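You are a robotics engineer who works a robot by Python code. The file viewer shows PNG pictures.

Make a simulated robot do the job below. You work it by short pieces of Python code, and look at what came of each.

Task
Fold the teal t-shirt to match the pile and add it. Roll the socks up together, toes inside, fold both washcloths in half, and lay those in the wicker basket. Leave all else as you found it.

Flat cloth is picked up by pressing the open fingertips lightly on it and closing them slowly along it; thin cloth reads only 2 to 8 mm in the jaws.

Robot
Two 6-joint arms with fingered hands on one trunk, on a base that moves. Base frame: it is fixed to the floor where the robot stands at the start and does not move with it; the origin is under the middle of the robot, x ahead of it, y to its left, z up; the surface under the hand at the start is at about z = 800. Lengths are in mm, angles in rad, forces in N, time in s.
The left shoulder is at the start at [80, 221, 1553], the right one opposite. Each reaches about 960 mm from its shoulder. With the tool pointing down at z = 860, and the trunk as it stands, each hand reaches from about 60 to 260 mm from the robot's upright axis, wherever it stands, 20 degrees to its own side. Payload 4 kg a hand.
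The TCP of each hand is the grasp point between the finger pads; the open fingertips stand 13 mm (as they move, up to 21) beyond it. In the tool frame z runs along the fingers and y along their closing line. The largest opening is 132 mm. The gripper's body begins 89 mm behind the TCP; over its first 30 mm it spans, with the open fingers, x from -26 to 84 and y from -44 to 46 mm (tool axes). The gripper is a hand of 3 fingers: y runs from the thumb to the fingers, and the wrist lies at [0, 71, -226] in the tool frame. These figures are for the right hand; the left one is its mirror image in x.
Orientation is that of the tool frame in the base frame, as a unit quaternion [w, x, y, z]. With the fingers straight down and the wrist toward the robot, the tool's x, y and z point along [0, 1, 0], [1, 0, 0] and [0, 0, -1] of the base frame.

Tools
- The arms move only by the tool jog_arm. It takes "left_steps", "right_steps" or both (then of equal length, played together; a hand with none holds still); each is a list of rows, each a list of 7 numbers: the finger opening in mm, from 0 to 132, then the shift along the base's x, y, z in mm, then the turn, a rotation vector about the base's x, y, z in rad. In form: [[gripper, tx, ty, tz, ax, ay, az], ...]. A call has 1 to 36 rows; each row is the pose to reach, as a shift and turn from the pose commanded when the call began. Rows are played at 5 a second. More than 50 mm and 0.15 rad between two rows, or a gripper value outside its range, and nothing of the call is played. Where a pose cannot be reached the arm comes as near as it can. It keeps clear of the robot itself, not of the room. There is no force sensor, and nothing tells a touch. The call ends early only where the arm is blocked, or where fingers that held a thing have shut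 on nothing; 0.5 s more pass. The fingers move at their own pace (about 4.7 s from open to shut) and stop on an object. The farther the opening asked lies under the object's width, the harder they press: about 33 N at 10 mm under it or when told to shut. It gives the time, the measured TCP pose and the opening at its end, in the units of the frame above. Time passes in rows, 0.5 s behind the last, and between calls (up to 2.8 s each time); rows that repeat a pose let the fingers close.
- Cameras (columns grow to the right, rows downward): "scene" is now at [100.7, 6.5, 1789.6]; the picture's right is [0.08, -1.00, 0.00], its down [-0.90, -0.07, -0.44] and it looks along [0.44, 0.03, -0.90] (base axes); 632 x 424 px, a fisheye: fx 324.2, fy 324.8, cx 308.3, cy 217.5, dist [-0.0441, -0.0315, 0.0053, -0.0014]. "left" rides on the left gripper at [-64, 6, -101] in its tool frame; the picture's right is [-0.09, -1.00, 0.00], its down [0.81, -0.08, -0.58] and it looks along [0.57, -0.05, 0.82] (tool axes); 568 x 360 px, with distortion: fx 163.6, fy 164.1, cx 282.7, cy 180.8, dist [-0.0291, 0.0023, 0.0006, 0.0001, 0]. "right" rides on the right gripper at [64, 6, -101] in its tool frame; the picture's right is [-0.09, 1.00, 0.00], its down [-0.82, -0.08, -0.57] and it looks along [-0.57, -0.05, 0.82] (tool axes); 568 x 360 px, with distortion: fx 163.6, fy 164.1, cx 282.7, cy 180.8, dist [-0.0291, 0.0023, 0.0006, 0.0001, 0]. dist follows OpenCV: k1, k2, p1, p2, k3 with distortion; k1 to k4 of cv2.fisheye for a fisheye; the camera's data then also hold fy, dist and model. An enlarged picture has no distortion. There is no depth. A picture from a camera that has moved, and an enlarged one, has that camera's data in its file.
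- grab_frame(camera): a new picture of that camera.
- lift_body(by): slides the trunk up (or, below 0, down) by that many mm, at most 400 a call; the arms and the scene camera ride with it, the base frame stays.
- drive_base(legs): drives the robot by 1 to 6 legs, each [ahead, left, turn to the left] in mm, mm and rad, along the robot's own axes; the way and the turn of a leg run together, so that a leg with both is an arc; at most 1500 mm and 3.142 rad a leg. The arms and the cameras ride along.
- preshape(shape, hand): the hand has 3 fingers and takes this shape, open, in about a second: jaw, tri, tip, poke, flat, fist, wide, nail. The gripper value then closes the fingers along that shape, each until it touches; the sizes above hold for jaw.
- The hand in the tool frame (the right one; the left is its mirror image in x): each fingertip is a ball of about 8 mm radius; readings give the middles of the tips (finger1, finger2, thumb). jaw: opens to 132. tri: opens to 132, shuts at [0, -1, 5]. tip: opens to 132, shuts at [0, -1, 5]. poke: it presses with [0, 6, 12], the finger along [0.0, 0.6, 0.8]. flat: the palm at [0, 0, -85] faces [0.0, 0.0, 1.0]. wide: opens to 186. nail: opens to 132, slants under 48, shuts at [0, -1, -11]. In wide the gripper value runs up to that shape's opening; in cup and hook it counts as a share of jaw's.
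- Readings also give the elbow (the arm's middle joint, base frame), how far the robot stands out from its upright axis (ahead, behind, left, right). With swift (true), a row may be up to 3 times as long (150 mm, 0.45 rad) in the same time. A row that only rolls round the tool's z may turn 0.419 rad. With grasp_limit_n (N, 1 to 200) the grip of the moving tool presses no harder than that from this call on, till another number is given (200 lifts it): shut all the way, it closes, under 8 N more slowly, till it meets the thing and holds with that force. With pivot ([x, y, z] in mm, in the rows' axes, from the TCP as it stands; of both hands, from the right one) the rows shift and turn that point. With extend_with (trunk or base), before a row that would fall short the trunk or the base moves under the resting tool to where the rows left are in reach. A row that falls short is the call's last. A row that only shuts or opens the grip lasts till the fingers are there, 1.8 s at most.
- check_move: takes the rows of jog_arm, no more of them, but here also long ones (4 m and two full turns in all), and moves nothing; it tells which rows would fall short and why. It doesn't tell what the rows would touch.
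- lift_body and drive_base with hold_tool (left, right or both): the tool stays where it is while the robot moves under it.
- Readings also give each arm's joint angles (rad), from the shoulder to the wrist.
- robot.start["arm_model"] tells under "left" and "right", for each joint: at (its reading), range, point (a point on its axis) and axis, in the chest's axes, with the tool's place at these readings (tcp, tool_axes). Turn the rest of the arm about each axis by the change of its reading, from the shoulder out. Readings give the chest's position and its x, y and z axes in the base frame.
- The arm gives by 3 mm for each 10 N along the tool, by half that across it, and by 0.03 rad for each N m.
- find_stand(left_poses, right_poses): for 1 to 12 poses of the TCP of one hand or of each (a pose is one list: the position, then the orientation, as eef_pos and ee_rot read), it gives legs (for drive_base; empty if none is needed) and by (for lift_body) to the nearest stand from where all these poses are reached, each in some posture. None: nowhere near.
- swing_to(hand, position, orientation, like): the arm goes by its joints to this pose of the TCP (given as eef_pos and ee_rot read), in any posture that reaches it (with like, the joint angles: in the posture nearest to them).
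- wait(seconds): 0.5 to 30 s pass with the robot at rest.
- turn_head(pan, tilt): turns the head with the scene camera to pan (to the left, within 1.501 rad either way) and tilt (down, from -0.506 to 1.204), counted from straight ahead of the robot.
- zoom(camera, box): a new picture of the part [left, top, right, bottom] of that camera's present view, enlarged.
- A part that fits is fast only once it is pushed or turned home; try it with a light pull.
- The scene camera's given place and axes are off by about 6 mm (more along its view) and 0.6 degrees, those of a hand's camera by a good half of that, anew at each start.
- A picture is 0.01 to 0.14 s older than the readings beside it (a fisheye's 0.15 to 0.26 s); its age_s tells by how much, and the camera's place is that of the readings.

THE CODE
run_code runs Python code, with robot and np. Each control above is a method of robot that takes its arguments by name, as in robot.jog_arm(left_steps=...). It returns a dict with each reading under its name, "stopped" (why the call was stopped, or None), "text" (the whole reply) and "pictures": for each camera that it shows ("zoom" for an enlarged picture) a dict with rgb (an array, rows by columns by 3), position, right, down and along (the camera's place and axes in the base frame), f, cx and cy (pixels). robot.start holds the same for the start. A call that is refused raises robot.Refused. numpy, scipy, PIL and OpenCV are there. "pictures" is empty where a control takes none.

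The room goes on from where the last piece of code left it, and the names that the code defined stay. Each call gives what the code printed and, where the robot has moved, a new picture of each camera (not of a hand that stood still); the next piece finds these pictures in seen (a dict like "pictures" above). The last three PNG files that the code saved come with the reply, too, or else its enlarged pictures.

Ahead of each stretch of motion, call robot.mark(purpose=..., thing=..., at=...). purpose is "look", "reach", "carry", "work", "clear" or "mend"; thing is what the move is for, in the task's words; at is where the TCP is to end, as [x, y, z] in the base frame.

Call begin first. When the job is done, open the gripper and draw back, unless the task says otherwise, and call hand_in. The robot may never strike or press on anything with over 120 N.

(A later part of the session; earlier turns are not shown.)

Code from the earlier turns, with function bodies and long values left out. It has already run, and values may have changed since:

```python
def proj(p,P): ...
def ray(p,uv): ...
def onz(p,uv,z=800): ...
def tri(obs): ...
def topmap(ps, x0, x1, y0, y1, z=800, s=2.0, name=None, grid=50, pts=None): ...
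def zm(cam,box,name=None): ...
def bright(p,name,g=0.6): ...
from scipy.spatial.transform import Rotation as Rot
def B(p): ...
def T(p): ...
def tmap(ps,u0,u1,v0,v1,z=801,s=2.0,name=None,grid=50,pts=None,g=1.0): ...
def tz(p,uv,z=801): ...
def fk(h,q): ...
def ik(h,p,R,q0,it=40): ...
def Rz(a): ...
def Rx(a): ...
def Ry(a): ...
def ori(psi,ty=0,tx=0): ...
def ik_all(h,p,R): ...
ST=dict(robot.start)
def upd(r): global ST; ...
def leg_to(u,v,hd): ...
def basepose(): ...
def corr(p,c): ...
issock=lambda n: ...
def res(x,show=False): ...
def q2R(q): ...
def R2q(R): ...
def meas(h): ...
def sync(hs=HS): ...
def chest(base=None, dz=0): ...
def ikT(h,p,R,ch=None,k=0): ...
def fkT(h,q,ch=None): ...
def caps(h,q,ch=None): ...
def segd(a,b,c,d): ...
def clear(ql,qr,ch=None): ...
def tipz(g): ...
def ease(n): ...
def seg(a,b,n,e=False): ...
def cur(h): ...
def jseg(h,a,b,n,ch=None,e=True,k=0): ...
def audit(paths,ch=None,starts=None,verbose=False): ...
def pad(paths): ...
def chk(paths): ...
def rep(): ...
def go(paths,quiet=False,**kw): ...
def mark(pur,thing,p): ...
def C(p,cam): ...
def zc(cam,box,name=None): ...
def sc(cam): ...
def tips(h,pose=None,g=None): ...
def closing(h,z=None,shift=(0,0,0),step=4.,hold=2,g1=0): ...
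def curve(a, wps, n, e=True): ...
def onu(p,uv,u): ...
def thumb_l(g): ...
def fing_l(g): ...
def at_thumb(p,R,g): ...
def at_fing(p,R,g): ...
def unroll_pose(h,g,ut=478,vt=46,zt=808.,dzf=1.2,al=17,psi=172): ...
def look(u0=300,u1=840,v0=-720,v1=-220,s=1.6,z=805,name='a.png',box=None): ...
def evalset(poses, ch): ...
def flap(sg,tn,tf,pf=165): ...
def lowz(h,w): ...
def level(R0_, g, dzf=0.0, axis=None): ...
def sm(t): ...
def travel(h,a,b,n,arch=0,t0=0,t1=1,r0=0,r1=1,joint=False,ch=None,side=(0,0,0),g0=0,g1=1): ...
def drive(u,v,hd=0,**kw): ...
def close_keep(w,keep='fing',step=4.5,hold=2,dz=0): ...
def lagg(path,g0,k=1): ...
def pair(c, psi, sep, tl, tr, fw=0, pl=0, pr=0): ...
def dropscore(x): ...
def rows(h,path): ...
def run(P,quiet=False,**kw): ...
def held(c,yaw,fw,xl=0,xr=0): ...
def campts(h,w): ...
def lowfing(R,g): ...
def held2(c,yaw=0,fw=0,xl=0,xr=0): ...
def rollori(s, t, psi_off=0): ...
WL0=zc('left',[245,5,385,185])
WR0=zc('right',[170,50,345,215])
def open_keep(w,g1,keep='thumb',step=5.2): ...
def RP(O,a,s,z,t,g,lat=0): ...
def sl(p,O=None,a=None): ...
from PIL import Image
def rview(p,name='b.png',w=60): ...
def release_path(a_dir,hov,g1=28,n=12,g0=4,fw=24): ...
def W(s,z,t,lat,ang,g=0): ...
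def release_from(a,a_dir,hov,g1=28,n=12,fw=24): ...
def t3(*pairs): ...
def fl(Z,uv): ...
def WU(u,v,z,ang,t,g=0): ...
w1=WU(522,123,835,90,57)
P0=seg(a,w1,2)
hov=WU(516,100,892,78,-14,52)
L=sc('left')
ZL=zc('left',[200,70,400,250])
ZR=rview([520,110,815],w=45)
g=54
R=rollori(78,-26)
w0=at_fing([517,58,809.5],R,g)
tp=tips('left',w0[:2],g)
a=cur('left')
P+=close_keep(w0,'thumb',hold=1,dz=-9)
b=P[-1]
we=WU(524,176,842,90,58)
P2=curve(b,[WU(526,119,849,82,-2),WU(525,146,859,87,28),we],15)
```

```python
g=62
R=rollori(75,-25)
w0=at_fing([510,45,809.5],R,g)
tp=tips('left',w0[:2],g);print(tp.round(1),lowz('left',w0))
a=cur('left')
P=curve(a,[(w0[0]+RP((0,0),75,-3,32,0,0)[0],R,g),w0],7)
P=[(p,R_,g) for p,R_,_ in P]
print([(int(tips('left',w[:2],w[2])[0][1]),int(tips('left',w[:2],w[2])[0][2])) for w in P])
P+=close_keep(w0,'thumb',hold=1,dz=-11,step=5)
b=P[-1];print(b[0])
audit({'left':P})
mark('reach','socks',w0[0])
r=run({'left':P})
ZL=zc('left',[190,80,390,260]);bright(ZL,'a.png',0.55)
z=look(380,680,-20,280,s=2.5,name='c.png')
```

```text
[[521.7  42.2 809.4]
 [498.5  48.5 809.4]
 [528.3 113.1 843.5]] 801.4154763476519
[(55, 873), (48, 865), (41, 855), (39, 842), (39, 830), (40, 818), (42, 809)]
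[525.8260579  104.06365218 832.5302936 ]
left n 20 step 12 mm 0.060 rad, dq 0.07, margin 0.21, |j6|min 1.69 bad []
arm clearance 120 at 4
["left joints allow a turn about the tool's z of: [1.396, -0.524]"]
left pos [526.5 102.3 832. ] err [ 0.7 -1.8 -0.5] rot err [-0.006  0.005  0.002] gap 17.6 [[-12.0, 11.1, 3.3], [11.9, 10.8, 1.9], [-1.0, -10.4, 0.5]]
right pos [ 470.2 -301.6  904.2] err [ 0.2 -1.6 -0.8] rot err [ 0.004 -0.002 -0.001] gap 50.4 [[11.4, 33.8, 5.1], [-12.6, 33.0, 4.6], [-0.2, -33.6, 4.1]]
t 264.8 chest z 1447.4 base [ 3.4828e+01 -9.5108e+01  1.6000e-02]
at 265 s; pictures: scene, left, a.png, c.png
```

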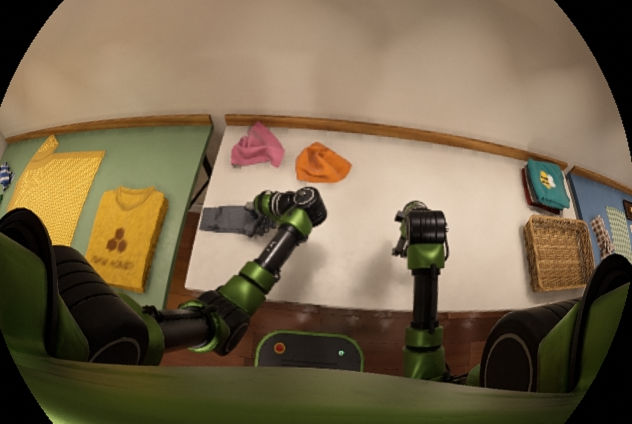

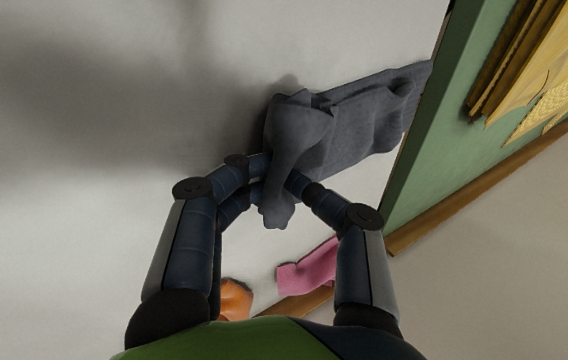

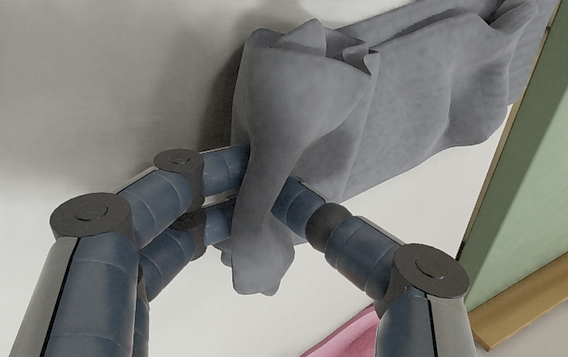

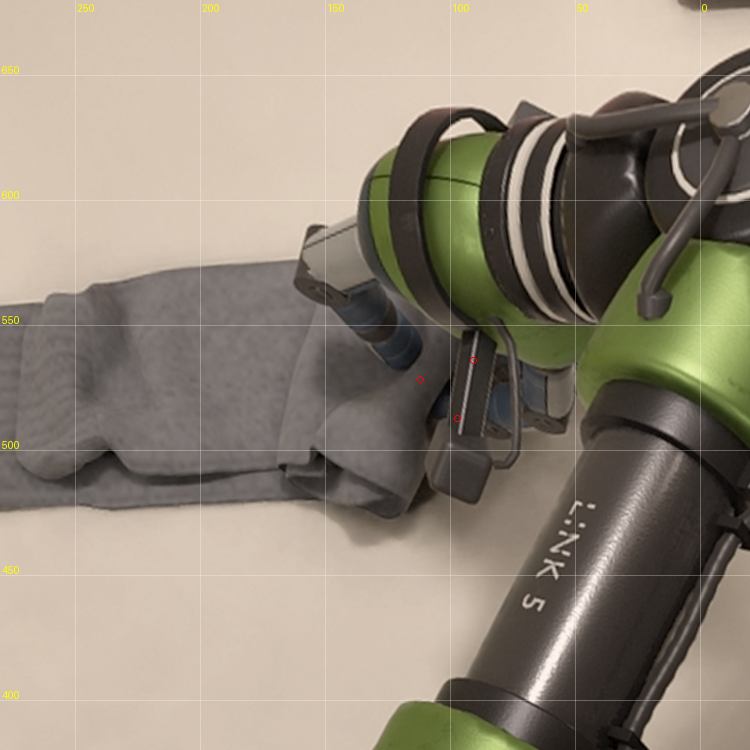

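```python
a=cur('left')
we=WU(524,150,843,90,58)
P=curve(a,[WU(525,70,838,79,-17),WU(524,66,856,83,2),WU(524,106,866,87,30),we],17)
print([(int(w[0][1]),int(w[0][2])) for w in P])
audit({'left':P})
mark('work','socks',we[0])
r=run({'left':P})
ZL=zc('left',[180,80,400,280]);bright(ZL,'a.png',0.55)
ZR=rview([520,130,815],w=45)
z=look(380,680,10,310,s=2.5,name='c.png')
```

```text
[(89, 834), (74, 836), (69, 839), (67, 844), (66, 849), (66, 855), (67, 858), (75, 861), (86, 864), (98, 865), (108, 865), (116, 864), (125, 860), (132, 856), (139, 851), (145, 846), (150, 843)]
left n 17 step 15 mm 0.112 rad, dq 0.11, margin 0.24, |j6|min 1.61 bad []
arm clearance 138 at 1
["left joints allow a turn about the tool's z of: [1.047, -0.873]"]
left pos [525.  149.  842.5] err [ 1.  -1.  -0.5] rot err [ 0.001  0.004 -0.003] gap 15.8 [[-12.3, 13.3, 3.6], [12.6, 12.1, 4.6], [-0.6, -7.1, -1.6]]
right pos [ 470.2 -301.   904.4] err [ 0.2 -1.  -0.6] rot err [ 0.004 -0.002 -0.001] gap 50.4 [[11.4, 33.8, 5.1], [-12.6, 33.0, 4.6], [-0.2, -33.6, 4.1]]
t 268.9 chest z 1447.4 base [ 3.4828e+01 -9.5108e+01  1.6000e-02]
at 269 s; pictures: scene, left, a.png, b.png, c.png
```

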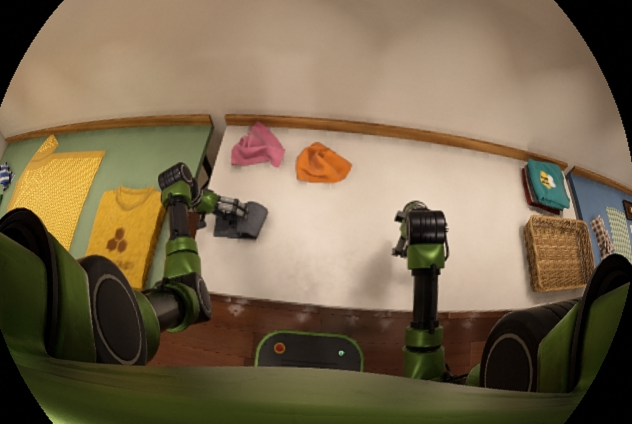

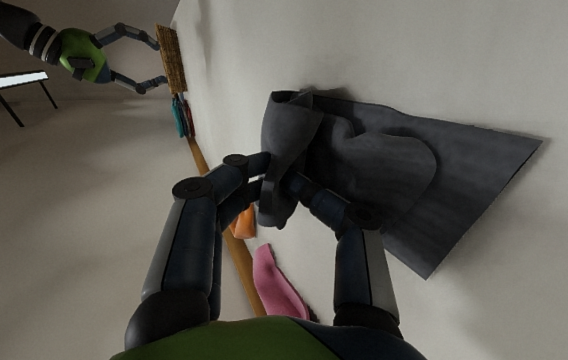

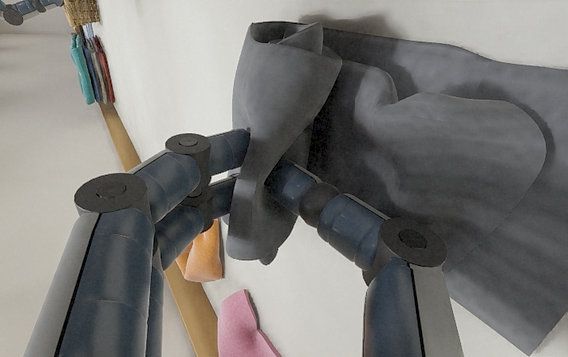

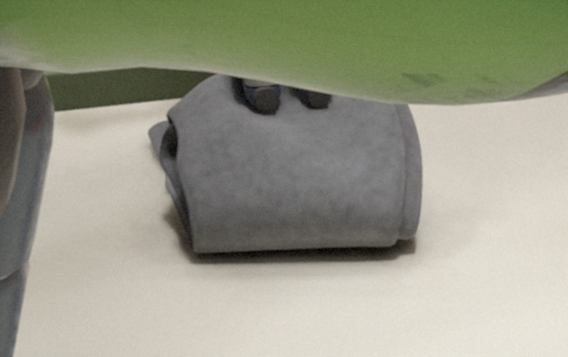

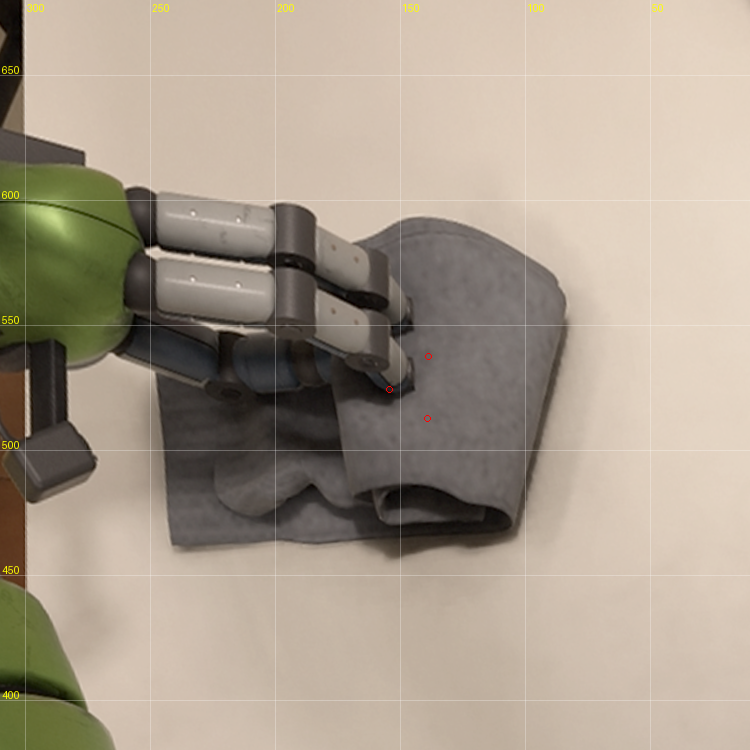

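```python
a=cur('left')
w1=WU(522,160,840,92,58)
P0=seg(a,w1,2)
hov=WU(519,128,898,86,-14,58)
def release_from(a,a_dir,hov,g1=28,n=12,fw=24,up=7):
    O_=open_keep(a,g1,'thumb');b=O_[-1]
    m1=(b[0]+RP((0,0),a_dir,fw,up,0,0)[0],b[1],g1+8)
    Rm=Rot.from_rotvec(0.35*Rot.from_matrix(hov[1]@b[1].T).as_rotvec()).as_matrix()@b[1]
    pm=m1[0]*0.8+hov[0]*0.2;pm[2]=max(hov[0][2]-4,m1[0][2]+22)
    return O_+curve(b,[m1,(pm,Rm,hov[2]),hov],n)
P=P0+release_from((w1[0],w1[1],8),92,hov,g1=30,n=14,fw=28,up=11)
print([round(lowz('left',w),1) for w in P])
print([(int(tips('left',w[:2],w[2])[2][1]),int(tips('left',w[:2],w[2])[2][2])) for w in P])
audit({'left':P})
mark('work','socks',w1[0])
r=run({'left':P})
L=sc('left');ZL=zc('left',[200,70,400,250]);bright(ZL,'a.png',0.55)
tmap([L,ZL],420,640,20,300,z=820,s=3.2,name='c.png',g=0.6,pts=tips('left'))
ZR=rview([520,130,815],w=45)
```

```text
[np.float64(814.3), np.float64(812.8), np.float64(812.4), np.float64(813.2), np.float64(814.1), np.float64(814.3), np.float64(818.7), np.float64(824.6), np.float64(835.7), np.float64(845.9), np.float64(855.9), np.float64(862.3), np.float64(867.4), np.float64(872.5), np.float64(877.6), np.float64(882.3), np.float64(883.8), np.float64(880.7), np.float64(878.2), np.float64(876.2)]
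[(156, 832), (161, 830), (163, 827), (163, 827), (163, 827), (163, 827), (181, 831), (193, 835), (196, 843), (198, 854), (199, 864), (200, 870), (198, 875), (195, 880), (191, 885), (186, 890), (180, 894), (174, 898), (169, 901), (165, 903)]
left n 20 step 19 mm 0.126 rad, dq 0.13, margin 0.15, |j6|min 1.60 bad []
arm clearance 203 at 19
["left joints allow a turn about the tool's z of: [1.396, -0.175]"]
left pos [519.9 127.1 897.4] err [ 0.9 -0.9 -0.6] rot err [-0.002  0.003 -0.001] gap 57.2 [[-12.2, 37.3, 5.9], [12.7, 36.9, 4.4], [-0.4, -37.9, 4.6]]
right pos [ 470.2 -301.6  904.2] err [ 0.2 -1.6 -0.8] rot err [ 0.004 -0.002 -0.001] gap 50.4 [[11.4, 33.8, 5.1], [-12.6, 33.0, 4.6], [-0.2, -33.6, 4.1]]
t 274.4 chest z 1447.4 base [ 3.4800e+01 -9.5204e+01  1.6000e-02]
at 274 s; pictures: scene, left, a.png, c.png, b.png
```

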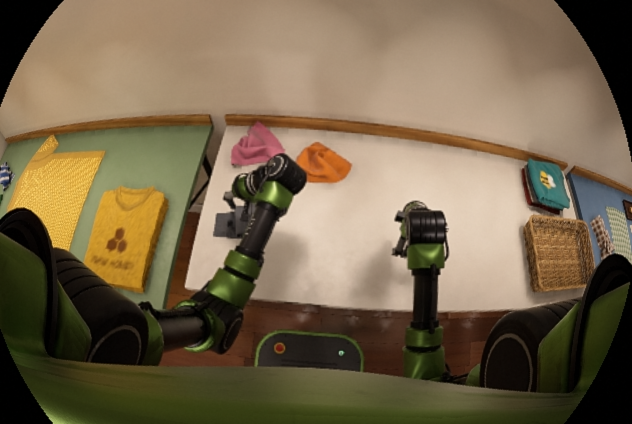

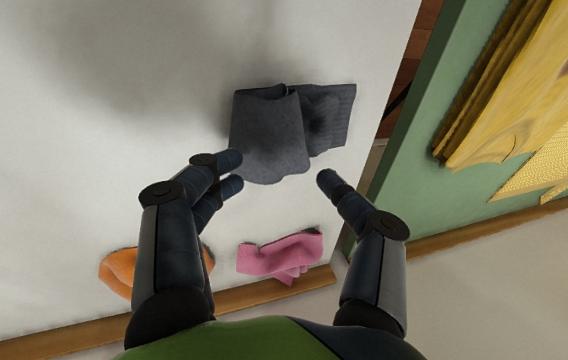

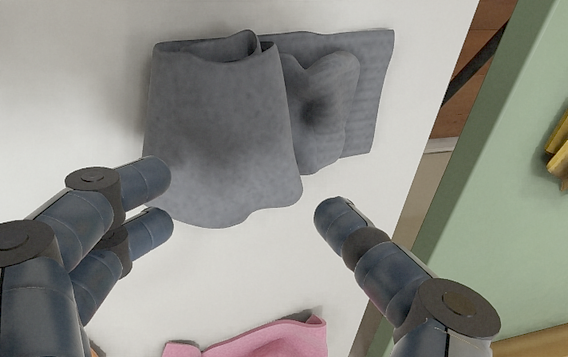

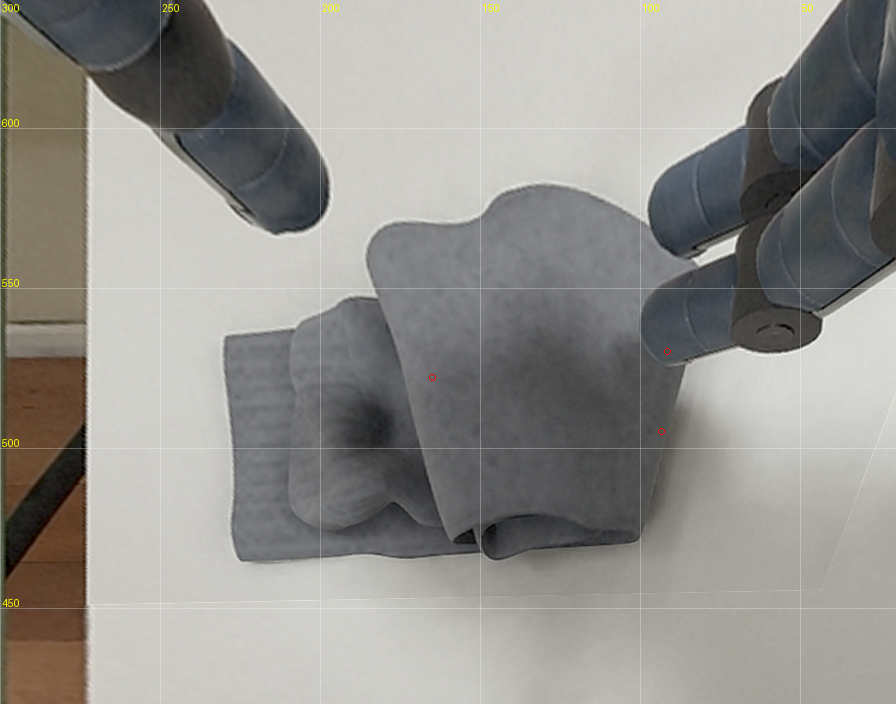

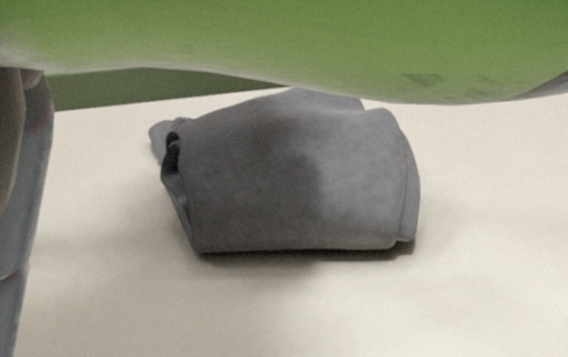

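```python
g=58
R=rollori(85,-22)
w0=at_fing([514,77,809.5],R,g)
tp=tips('left',w0[:2],g);print(tp.round(1),lowz('left',w0))
a=cur('left')
P=curve(a,[(w0[0]+RP((0,0),85,-3,34,0,0)[0],R,g),w0],7)
P=[(p,R_,g) for p,R_,_ in P]
print([(int(tips('left',w[:2],w[2])[0][1]),int(tips('left',w[:2],w[2])[0][2])) for w in P])
Cl=close_keep(w0,'thumb',hold=1,dz=-6,step=5)
Cl=[(p+np.array([0,-8*(g-x)/g,0]),R_,x) for p,R_,x in Cl]
P+=Cl
b=P[-1];print(b[0])
audit({'left':P})
mark('reach','socks',w0[0])
r=run({'left':P})
ZL=zc('left',[190,80,390,260]);bright(ZL,'a.png',0.55)
z=look(380,680,10,310,s=2.5,name='c.png')
```

```text
[[526.   76.3 809.4]
 [502.1  78.4 809.4]
 [520.  145.3 838.3]] 801.4250786813168
[(87, 877), (80, 867), (74, 854), (73, 840), (73, 828), (74, 817), (76, 809)]
[519.15401278 127.91063561 832.78503312]
left n 19 step 13 mm 0.044 rad, dq 0.07, margin 0.15, |j6|min 1.77 bad []
arm clearance 159 at 3
["left joints allow a turn about the tool's z of: [1.571, -0.349]"]
left pos [519.6 127.3 832.1] err [ 0.5 -0.6 -0.7] rot err [-0.001  0.002  0.005] gap 15.8 [[-11.3, 13.5, 4.0], [11.6, 11.9, 2.3], [0.6, -9.5, 0.3]]
right pos [ 470.2 -301.6  904.2] err [ 0.2 -1.6 -0.8] rot err [ 0.004 -0.002 -0.001] gap 50.4 [[11.4, 33.8, 5.1], [-12.6, 33.0, 4.6], [-0.2, -33.6, 4.1]]
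t 278.3 chest z 1447.4 base [ 3.4828e+01 -9.5108e+01  1.6000e-02]
at 278 s; pictures: scene, left, a.png, c.png
```

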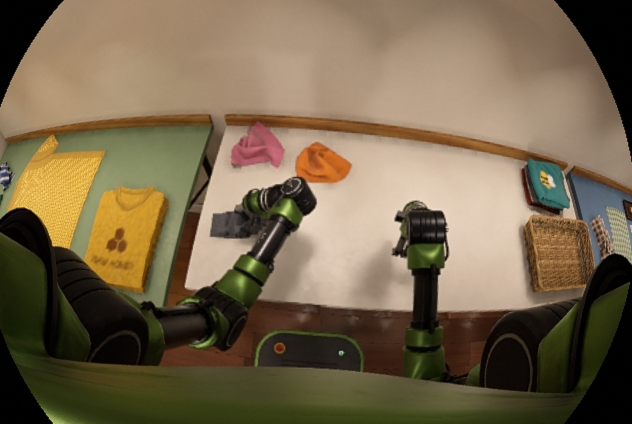

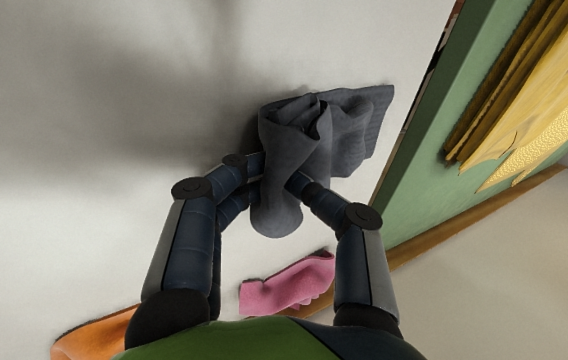

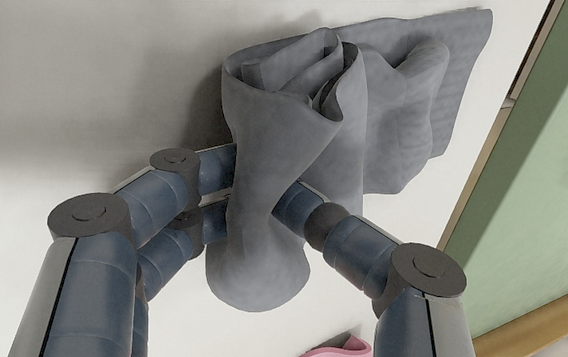

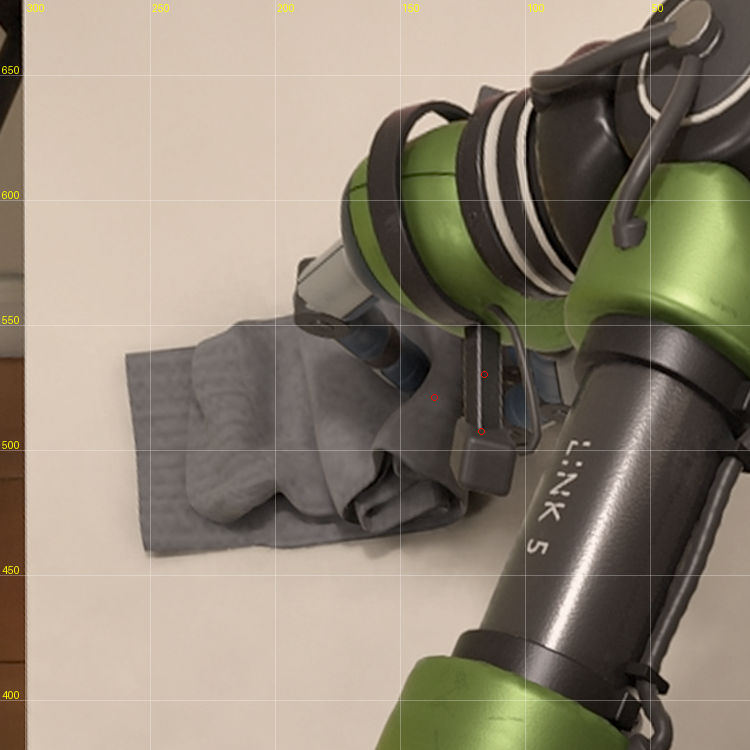

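```python
a=cur('left')
we=WU(512,207,845,95,58)
P=curve(a,[WU(520,113,842,86,-12),WU(519,122,860,88,6),WU(516,162,868,92,32),we],16)
print([(int(w[0][1]),int(w[0][2])) for w in P])
audit({'left':P})
mark('work','socks',we[0])
r=run({'left':P})
ZL=zc('left',[180,80,400,280]);bright(ZL,'a.png',0.55)
ZR=rview([510,190,815],w=42)
z=look(380,680,10,310,s=2.5,name='c.png')
```

```text
[(121, 835), (115, 838), (113, 842), (114, 848), (117, 854), (121, 859), (127, 862), (137, 865), (148, 867), (159, 867), (169, 867), (178, 863), (187, 859), (195, 854), (201, 849), (207, 845)]
left n 16 step 11 mm 0.113 rad, dq 0.11, margin 0.23, |j6|min 1.63 bad []
arm clearance 184 at 0
["left joints allow a turn about the tool's z of: [0.873, -0.698]"]
left pos [512.8 206.8 844.7] err [ 0.8 -0.2 -0.3] rot err [-0.003  0.001 -0.   ] gap 14.0 [[-13.1, 15.3, 5.4], [12.0, 14.1, 4.7], [0.4, -5.5, -0.7]]
right pos [ 470.1 -300.9  904.4] err [ 0.1 -0.9 -0.6] rot err [ 0.004 -0.002 -0.001] gap 50.4 [[11.4, 33.8, 5.1], [-12.6, 33.0, 4.6], [-0.2, -33.6, 4.1]]
t 282.5 chest z 1447.4 base [ 3.4800e+01 -9.5204e+01  1.6000e-02]
at 283 s; pictures: scene, left, a.png, b.png, c.png
```

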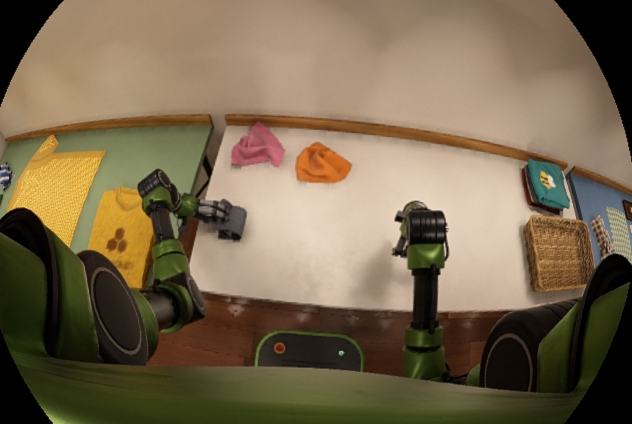

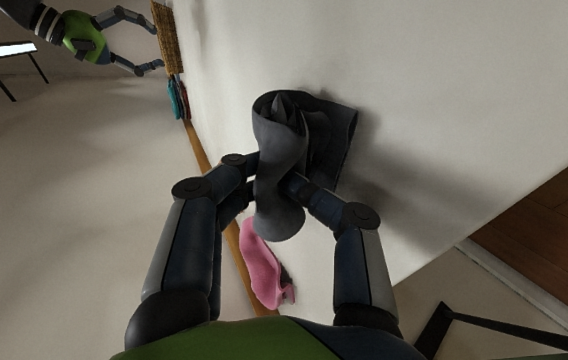

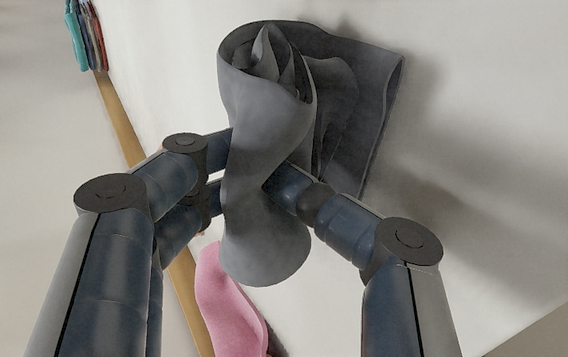

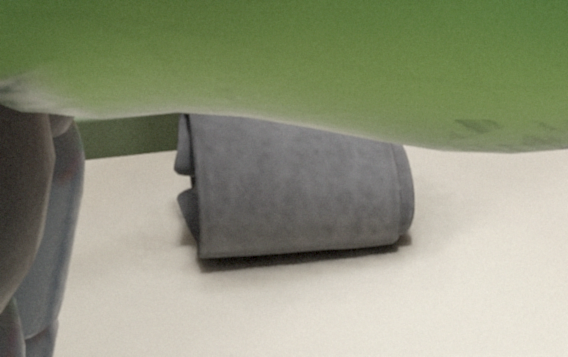

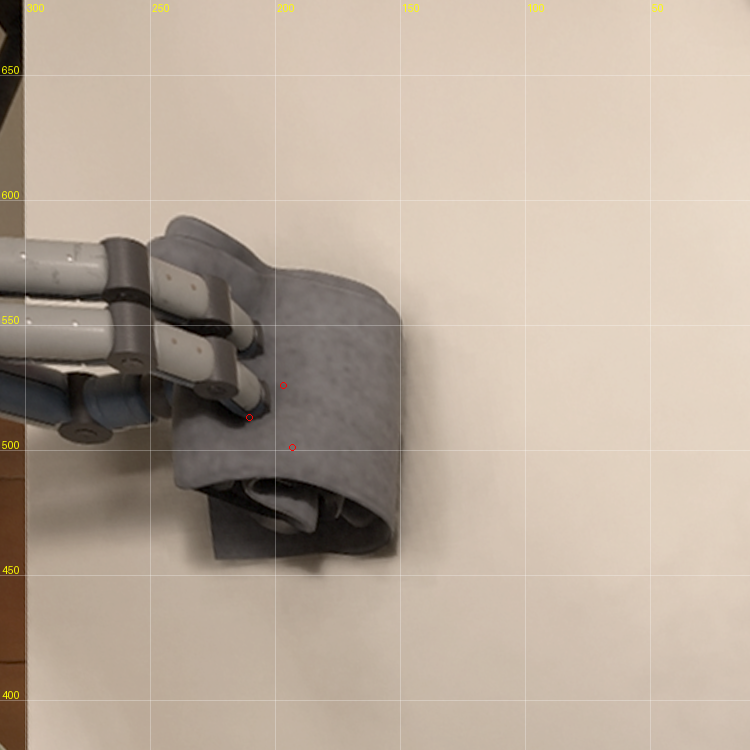

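```python
S=sc('scene')
WS1=zc('scene',[222,112,296,186]);bright(WS1,'a.png',0.8)
WS2=zc('scene',[287,125,361,199]);bright(WS2,'b.png',0.8)
tmap([S,WS1,WS2],640,960,-200,300,z=810,s=2.4,name='c.png',g=0.8)
print(WS1['rgb'].shape)
```

```text
(632, 632, 3)
at 286 s; pictures: a.png, b.png, c.png
```

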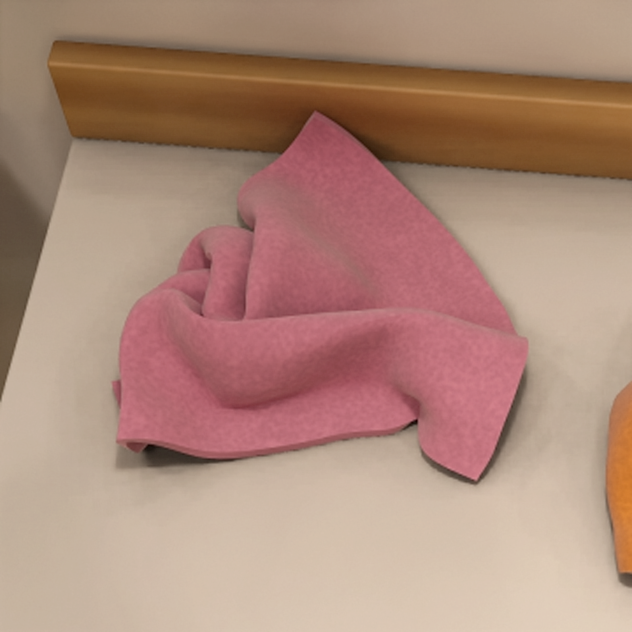

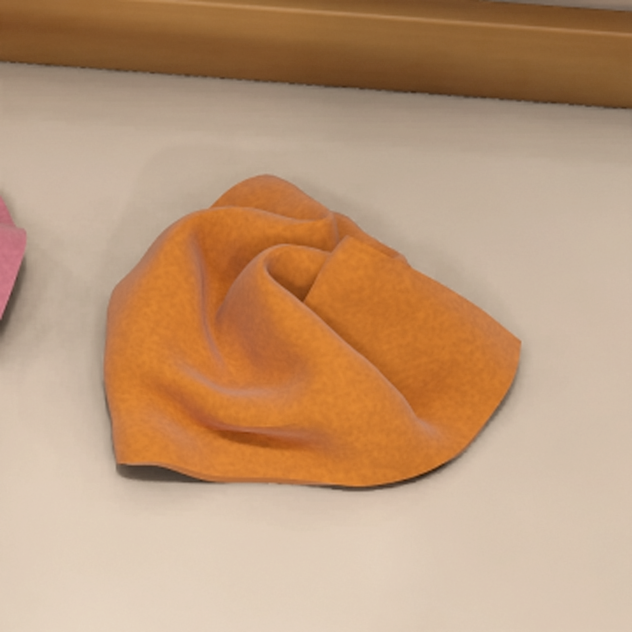

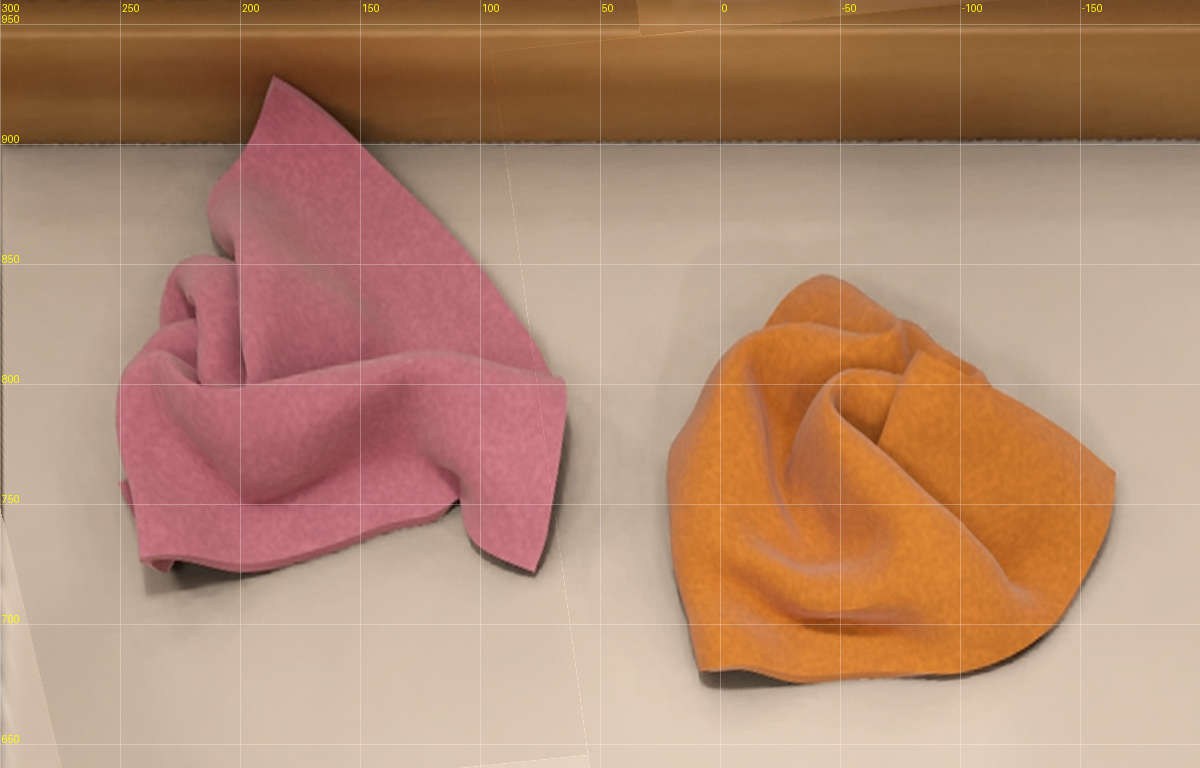

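```python
Lc=sc('left');c=proj(Lc,B([[780,160,815]]))[0];print(c)
WL1=zc('left',[int(c[0]-55),int(c[1]-55),int(c[0]+55),int(c[1]+55)]);bright(WL1,'a.png',0.7)
bright(WL0,'b.png',0.7);bright(WR0,'c.png',0.7)
print(T(WL0['position']),T(WR0['position']),T(WL1['position']))
print([ (j['range']) for j in robot.start['arm_model']['left']['joints']] if 'joints' in robot.start['arm_model']['left'] else robot.start['arm_model']['left'])
print(ST['left_joint angles'],ST['right_joint angles'])
```

```text
[265.06115616 264.76126133]
[ 675.02169951  348.91994127 1035.19388189] [ 437.50178364  -12.70957167 1013.99109517] [438.74198019 281.54499089 902.65222639]
{'at': [0.25726, 0.67614, 0.0, 0.58503, -0.17541, -1.93609, -0.26354], 'range': [[-1.8675, 1.8675], [-1.15192, 2.16421], [0.0, 0.0], [0.03491, 2.56563], [-2.86234, 2.86234], [-2.00713, 2.00713], [-3.00197, 3.00197]], 'point': [[74.4, 219.6, 104.2], [74.8, 219.7, 0.6], [143.2, 237.6, -86.9], [331.3, 287.1, -267.3], [421.1, 310.7, -336.4], [635.6, 367.1, -406.5], [590.9, 367.2, -460.4]], 'axis': [[-0.0034, -0.0008, 1.0], [0.2544, -0.9671, 0.0001], [0.0, 0.0, 0.0], [0.2544, -0.9671, 0.0001], [-0.9221, -0.2426, 0.3013], [0.1996, -0.9656, -0.1663], [0.6389, -0.0004, 0.7693]], 'slides': [False, False, False, False, False, False, False], 'tcp': [566.0, 367.2, -632.5], 'tool_axes': [[0.0008, 1.0, -0.0001], [1.0, -0.0008, 0.0051], [0.0051, -0.0001, -1.0]]}
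[0.522, 0.202, 0.0, 1.295, 0.286, -1.635, -2.026] [-0.063, -0.26, 0.0, 2.101, -0.175, -1.162, -2.871]
at 289 s; pictures: a.png, b.png, c.png
```

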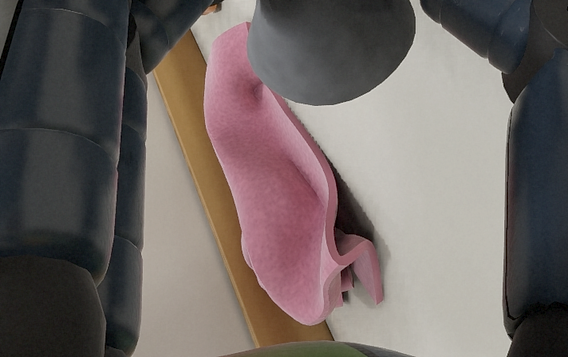

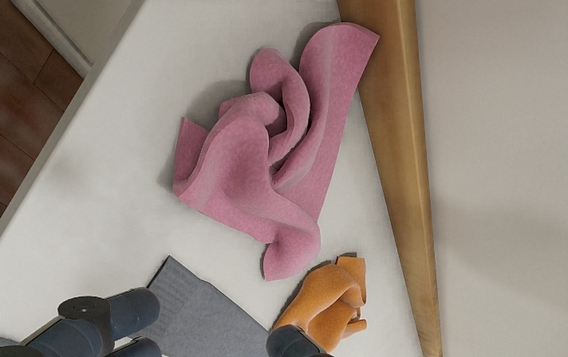

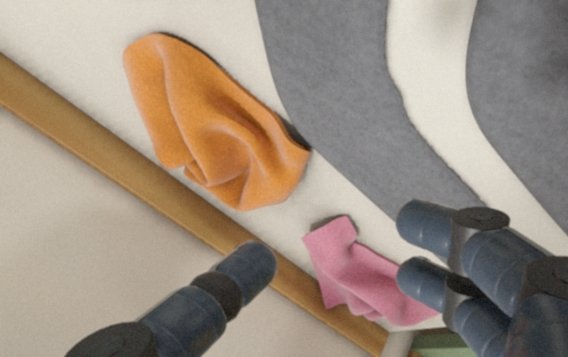

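```python
WL2=zc('left',[250,262,310,322])
im=(255*(WL2['rgb']/255.)**0.7).astype(np.uint8);Image.fromarray(im).resize((im.shape[1]*2,im.shape[0]*2),Image.LANCZOS).save('a.png')
im=(255*(WL0['rgb']/255.)**0.7).astype(np.uint8)[10:300,140:400];Image.fromarray(im).resize((780,870),Image.LANCZOS).save('b.png')
def t3(*pairs):
    o=tri(list(pairs));p=T(o[0]);print(p.round(1),np.round(o[1],1));return p
t3((WS1,(118,441)),(WL0,(180,198)),(WL1,(338,264)))
t3((WS1,(112,381)),(WL0,(183,117)),(WL1,(380,304)))
t3((WS1,(137,451)),(WL0,(174,180)),(WL1,(371,242)))
t3((WS1,(477,482)),(WL0,(266,280)))
t3((WS1,(316,111)),(WL0,(379,37)))
t3((WS1,(527,340)),(WL0,(318,250)))
t3((WS2,(116,464)),(WR0,(311,150)))
t3((WS2,(521,342)),(WR0,(126,52)))
```

```text
[714.8 232.6 827.4] [1.8 1.8 3.2]
[760.2 250.5 805.2] [2.3 2.8 3.7]
[725.4 231.2 804.9] [1.8 2.4 3.9]
[726.6  78.8 800.6] [0.6 0.6]
[905.6 178.3 831.6] [2. 2.]
[787.5  63.2 822.6] [3.2 3.2]
[681.    6.3 807.8] [2.8 2.8]
[ 769.2 -169.9  794.4] [5.4 5.4]
at 292 s; pictures: a.png, b.png
```

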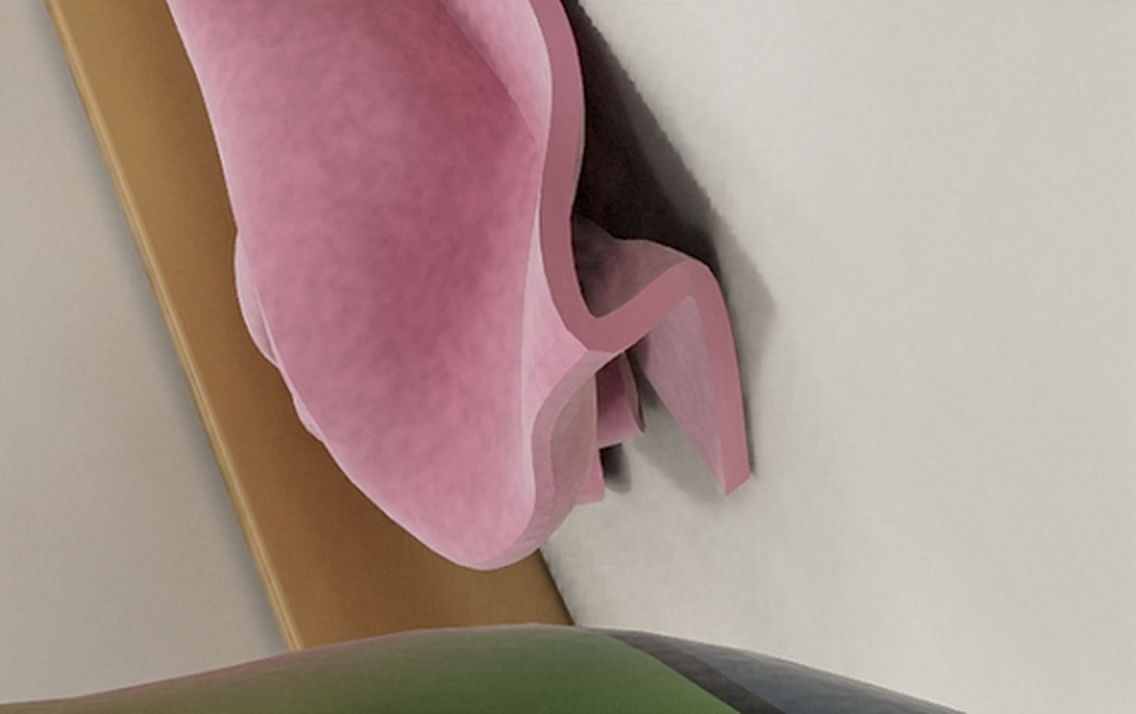

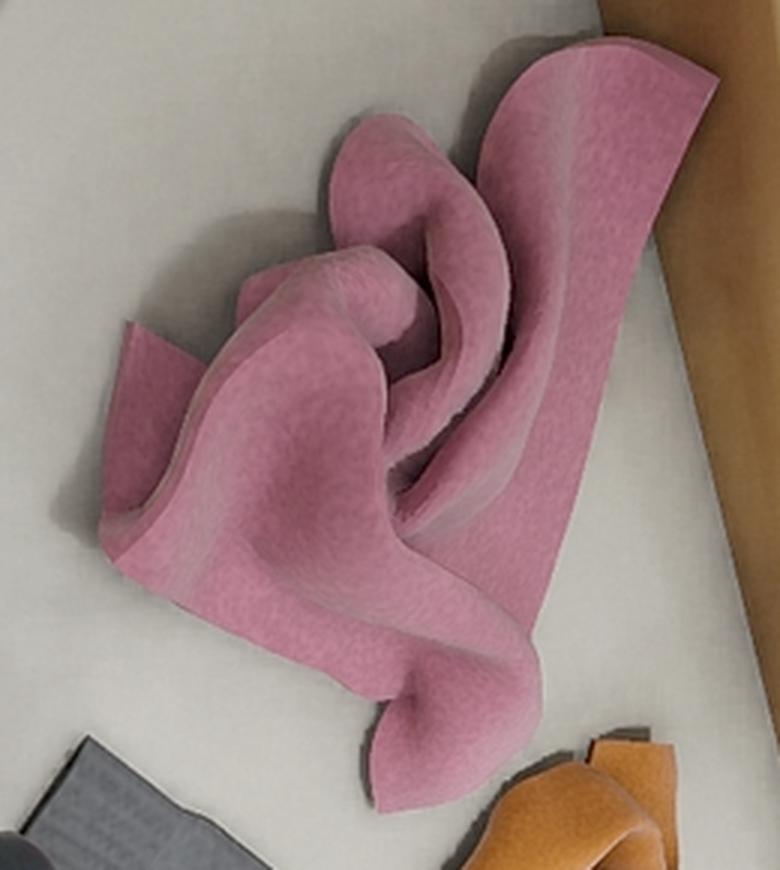

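```python
a=cur('left')
w1=WU(511,212,840,95,58)
P0=seg(a,w1,2)
O_=open_keep((w1[0],w1[1],8),30,'thumb');b=O_[-1]
hov=WU(688,50,884,38,-28,34)
m1=(b[0]+RP((0,0),95,30,11,0,0)[0],b[1],38)
m2=WU(525,238,905,88,38,38)
m3=WU(610,150,925,62,0,36)
P=P0+O_+curve(b,[m1,m2,m3,hov],20)
print([round(lowz('left',w)) for w in P])
print([(int(tips('left',w[:2],w[2])[2][1]),int(tips('left',w[:2],w[2])[2][2])) for w in P])
audit({'left':P})
gr=at_fing([735,88,809.5],rollori(38,-40),30)
print(ikT('left',gr[0],gr[1]))
print(ikT('left',[520,-60,1230],rollori(20,0)))
```

```text
[815, 813, 812, 813, 814, 814, 818, 823, 834, 850, 865, 876, 883, 890, 896, 902, 907, 911, 911, 906, 899, 890, 882, 873, 866, 860]
[(210, 833), (213, 830), (215, 827), (215, 827), (215, 827), (215, 827), (232, 830), (246, 834), (249, 843), (252, 857), (254, 872), (257, 884), (255, 891), (248, 898), (236, 904), (220, 910), (202, 915), (184, 918), (168, 921), (151, 921), (134, 918), (117, 913), (102, 907), (88, 902), (75, 897), (65, 892)]
left n 26 step 24 mm 0.124 rad, dq 0.10, margin 0.24, |j6|min 1.08 bad []
arm clearance 161 at 25
(array([-0.32778943,  0.49641193,  0.        ,  0.62841126, -1.67707854,
       -0.960606  , -1.1431255 ]), array([1.53971057, 1.64833193, 0.59350126, 1.18526146, 1.046524  ,
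       1.8588445 ]))
(array([-0.57010387,  0.57946347,  0.        ,  2.16101638, -0.6502379 ,
       -2.14792897, -2.76813147]), array([ 1.29739613,  1.58474653,  0.40461362,  2.2121021 , -0.14079897,
        0.23383853]))
at 292 s; pictures: none, as the robot has not moved
```

```python
mark('reach','pink washcloth',hov[0])
r=run({'left':P})
L=sc('left');ZL=zc('left',[215,80,375,230]);bright(ZL,'a.png',0.7)
z=look(380,680,10,310,s=2.5,name='c.png')
ZR=rview([510,190,815],w=36)
```

```text
["left joints allow a turn about the tool's z of: [0.873, -5.236]"]
left pos [688.6  49.4 883. ] err [ 0.6 -0.6 -1. ] rot err [0.002 0.004 0.002] gap 33.8 [[-12.8, 26.1, 4.6], [12.5, 26.0, 4.9], [-0.8, -25.8, 4.2]]
right pos [ 470.2 -301.7  904.2] err [ 0.2 -1.7 -0.8] rot err [ 0.004 -0.002 -0.001] gap 50.4 [[11.4, 33.8, 5.1], [-12.6, 33.0, 4.6], [-0.2, -33.6, 4.1]]
t 298.1 chest z 1447.4 base [ 3.4800e+01 -9.5204e+01  1.6000e-02]
at 298 s; pictures: scene, left, a.png, c.png, b.png
```

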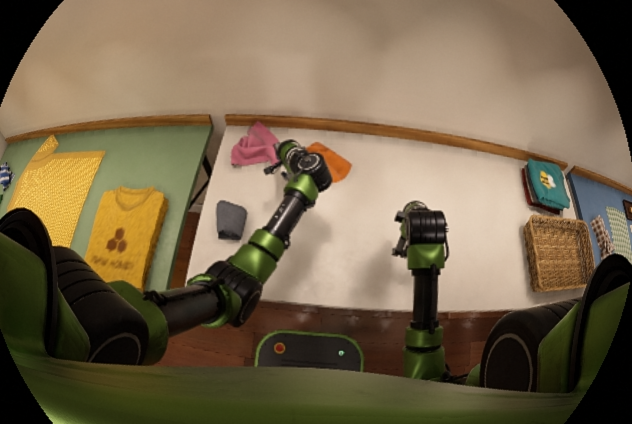

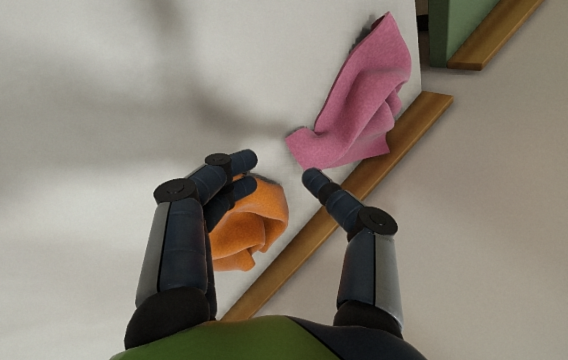

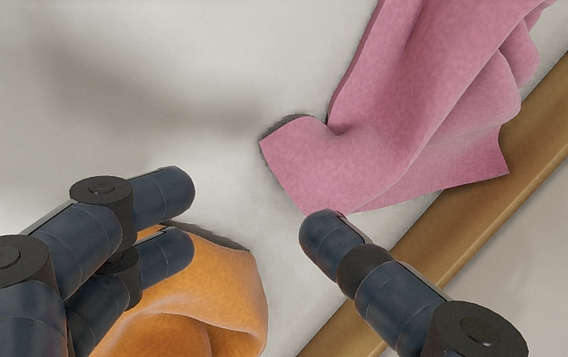

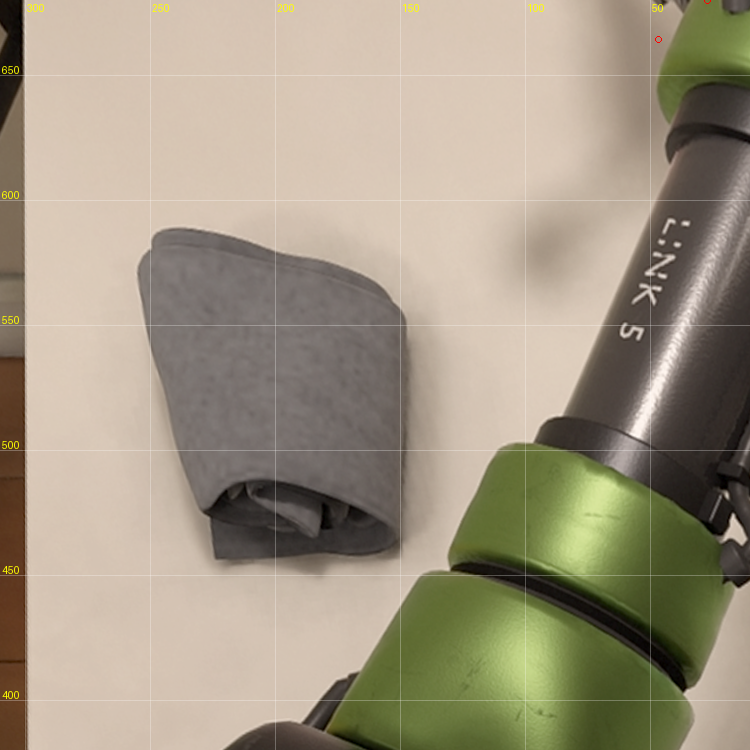

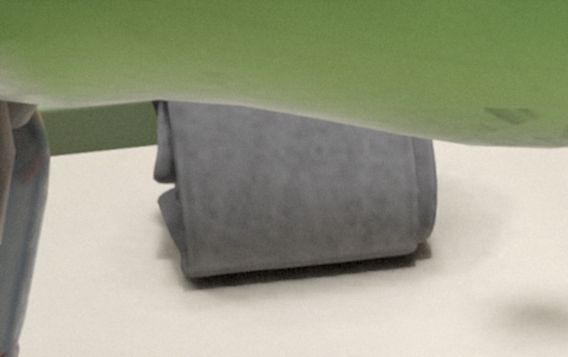

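```python
ZL2=zc('left',[275,110,345,180]);bright(ZL2,'a.png',0.7)
pr=t3((WS1,(477,481)),(WL0,(266,280)),(ZL,(259,143)))
t3((WS1,(423,449)),(ZL,(303,116)))
t3((WS1,(420,410)),(ZL,(327,128)))
# right edge: epipolar guess at several heights
for z_ in(803,808,813,818):
    print(z_,tz(WS1,(500,420),z_)[0].round(1),tz(ZL,(285,182),z_)[0].round(1),tz(ZL,(303,213),z_)[0].round(1))
```

```text
[727.5  77.3 800.4] [1.5 1.7 2.3]
[736.4 101.9 807.9] [2.3 2.3]
[774.7 111.4 785. ] [2.2 2.2]
803 [760.4  72.6 803. ] [758.3  67.8 803. ] [786.9  59.5 803. ]
808 [756.8  71.7 808. ] [753.7  67.9 808. ] [781.5  59.8 808. ]
813 [753.2  70.9 813. ] [749.1  68.  813. ] [776.   60.2 813. ]
818 [749.6  70.  818. ] [744.6  68.  818. ] [770.6  60.5 818. ]
at 298 s; pictures: a.png
```

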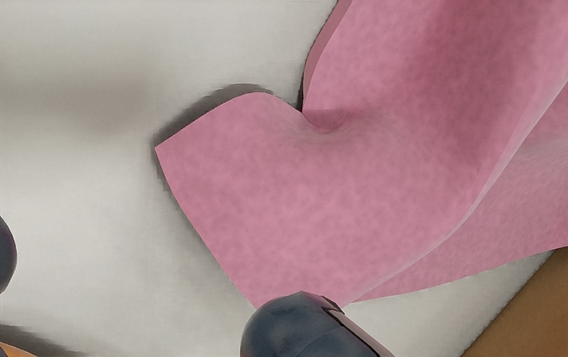

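```python
Rr=sc('right');print(proj(Rr,B([[750,75,810],[750,-80,810]])))
ZR=rview([755,75,812],w=22,name='a.png')
ZR2=rview([750,-70,812],w=45,name='b.png')
```

```text
[[221.99140385 288.68777508]
 [189.32099901 259.9366058 ]]
at 298 s; pictures: a.png, b.png
```

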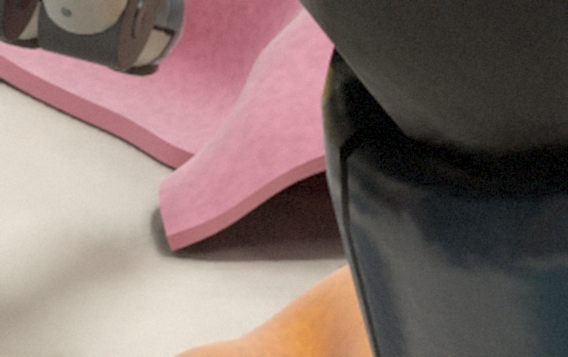

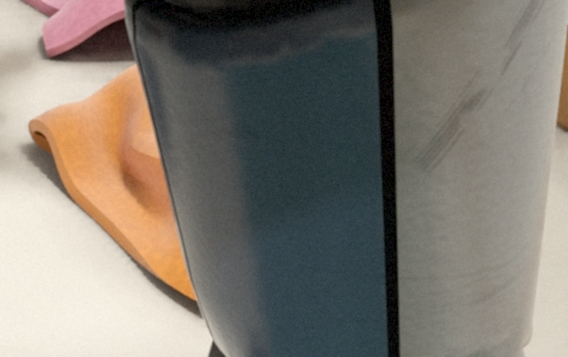

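```python
def edge3(Za,uvs,Zb,line):
    # point seen in Za at uv, lying on the polyline seen in Zb
    ln=np.array(line,float);ts=np.linspace(0,len(ln)-1,300);pts=np.c_[np.interp(ts,np.arange(len(ln)),ln[:,0]),np.interp(ts,np.arange(len(ln)),ln[:,1])]
    out=[]
    for uv in uvs:
        best=min((tri([(Za,uv),(Zb,tuple(q))]) for q in pts),key=lambda o:o[1][0])
        out.append(T(best[0]));print(uv,out[-1].round(1),round(best[1][0],1))
    return np.array(out)
E=edge3(ZR,[fl(ZR,q)[1] for q in [(168,236),(215,216),(245,194),(275,172),(322,156)]],ZL2,[(155,148),(172,186),(215,250),(258,305),(300,350)])
```

```text
(399, 120) [730.3  74.7 801.3] 0.0
(352, 140) [738.4  70.4 806.3] 0.0
(322, 162) [743.3  68.3 811.1] 0.0
(292, 184) [748.   66.3 815.7] 0.0
(245, 200) [757.3  64.  818.8] 0.0
at 298 s; pictures: none, as the robot has not moved
```

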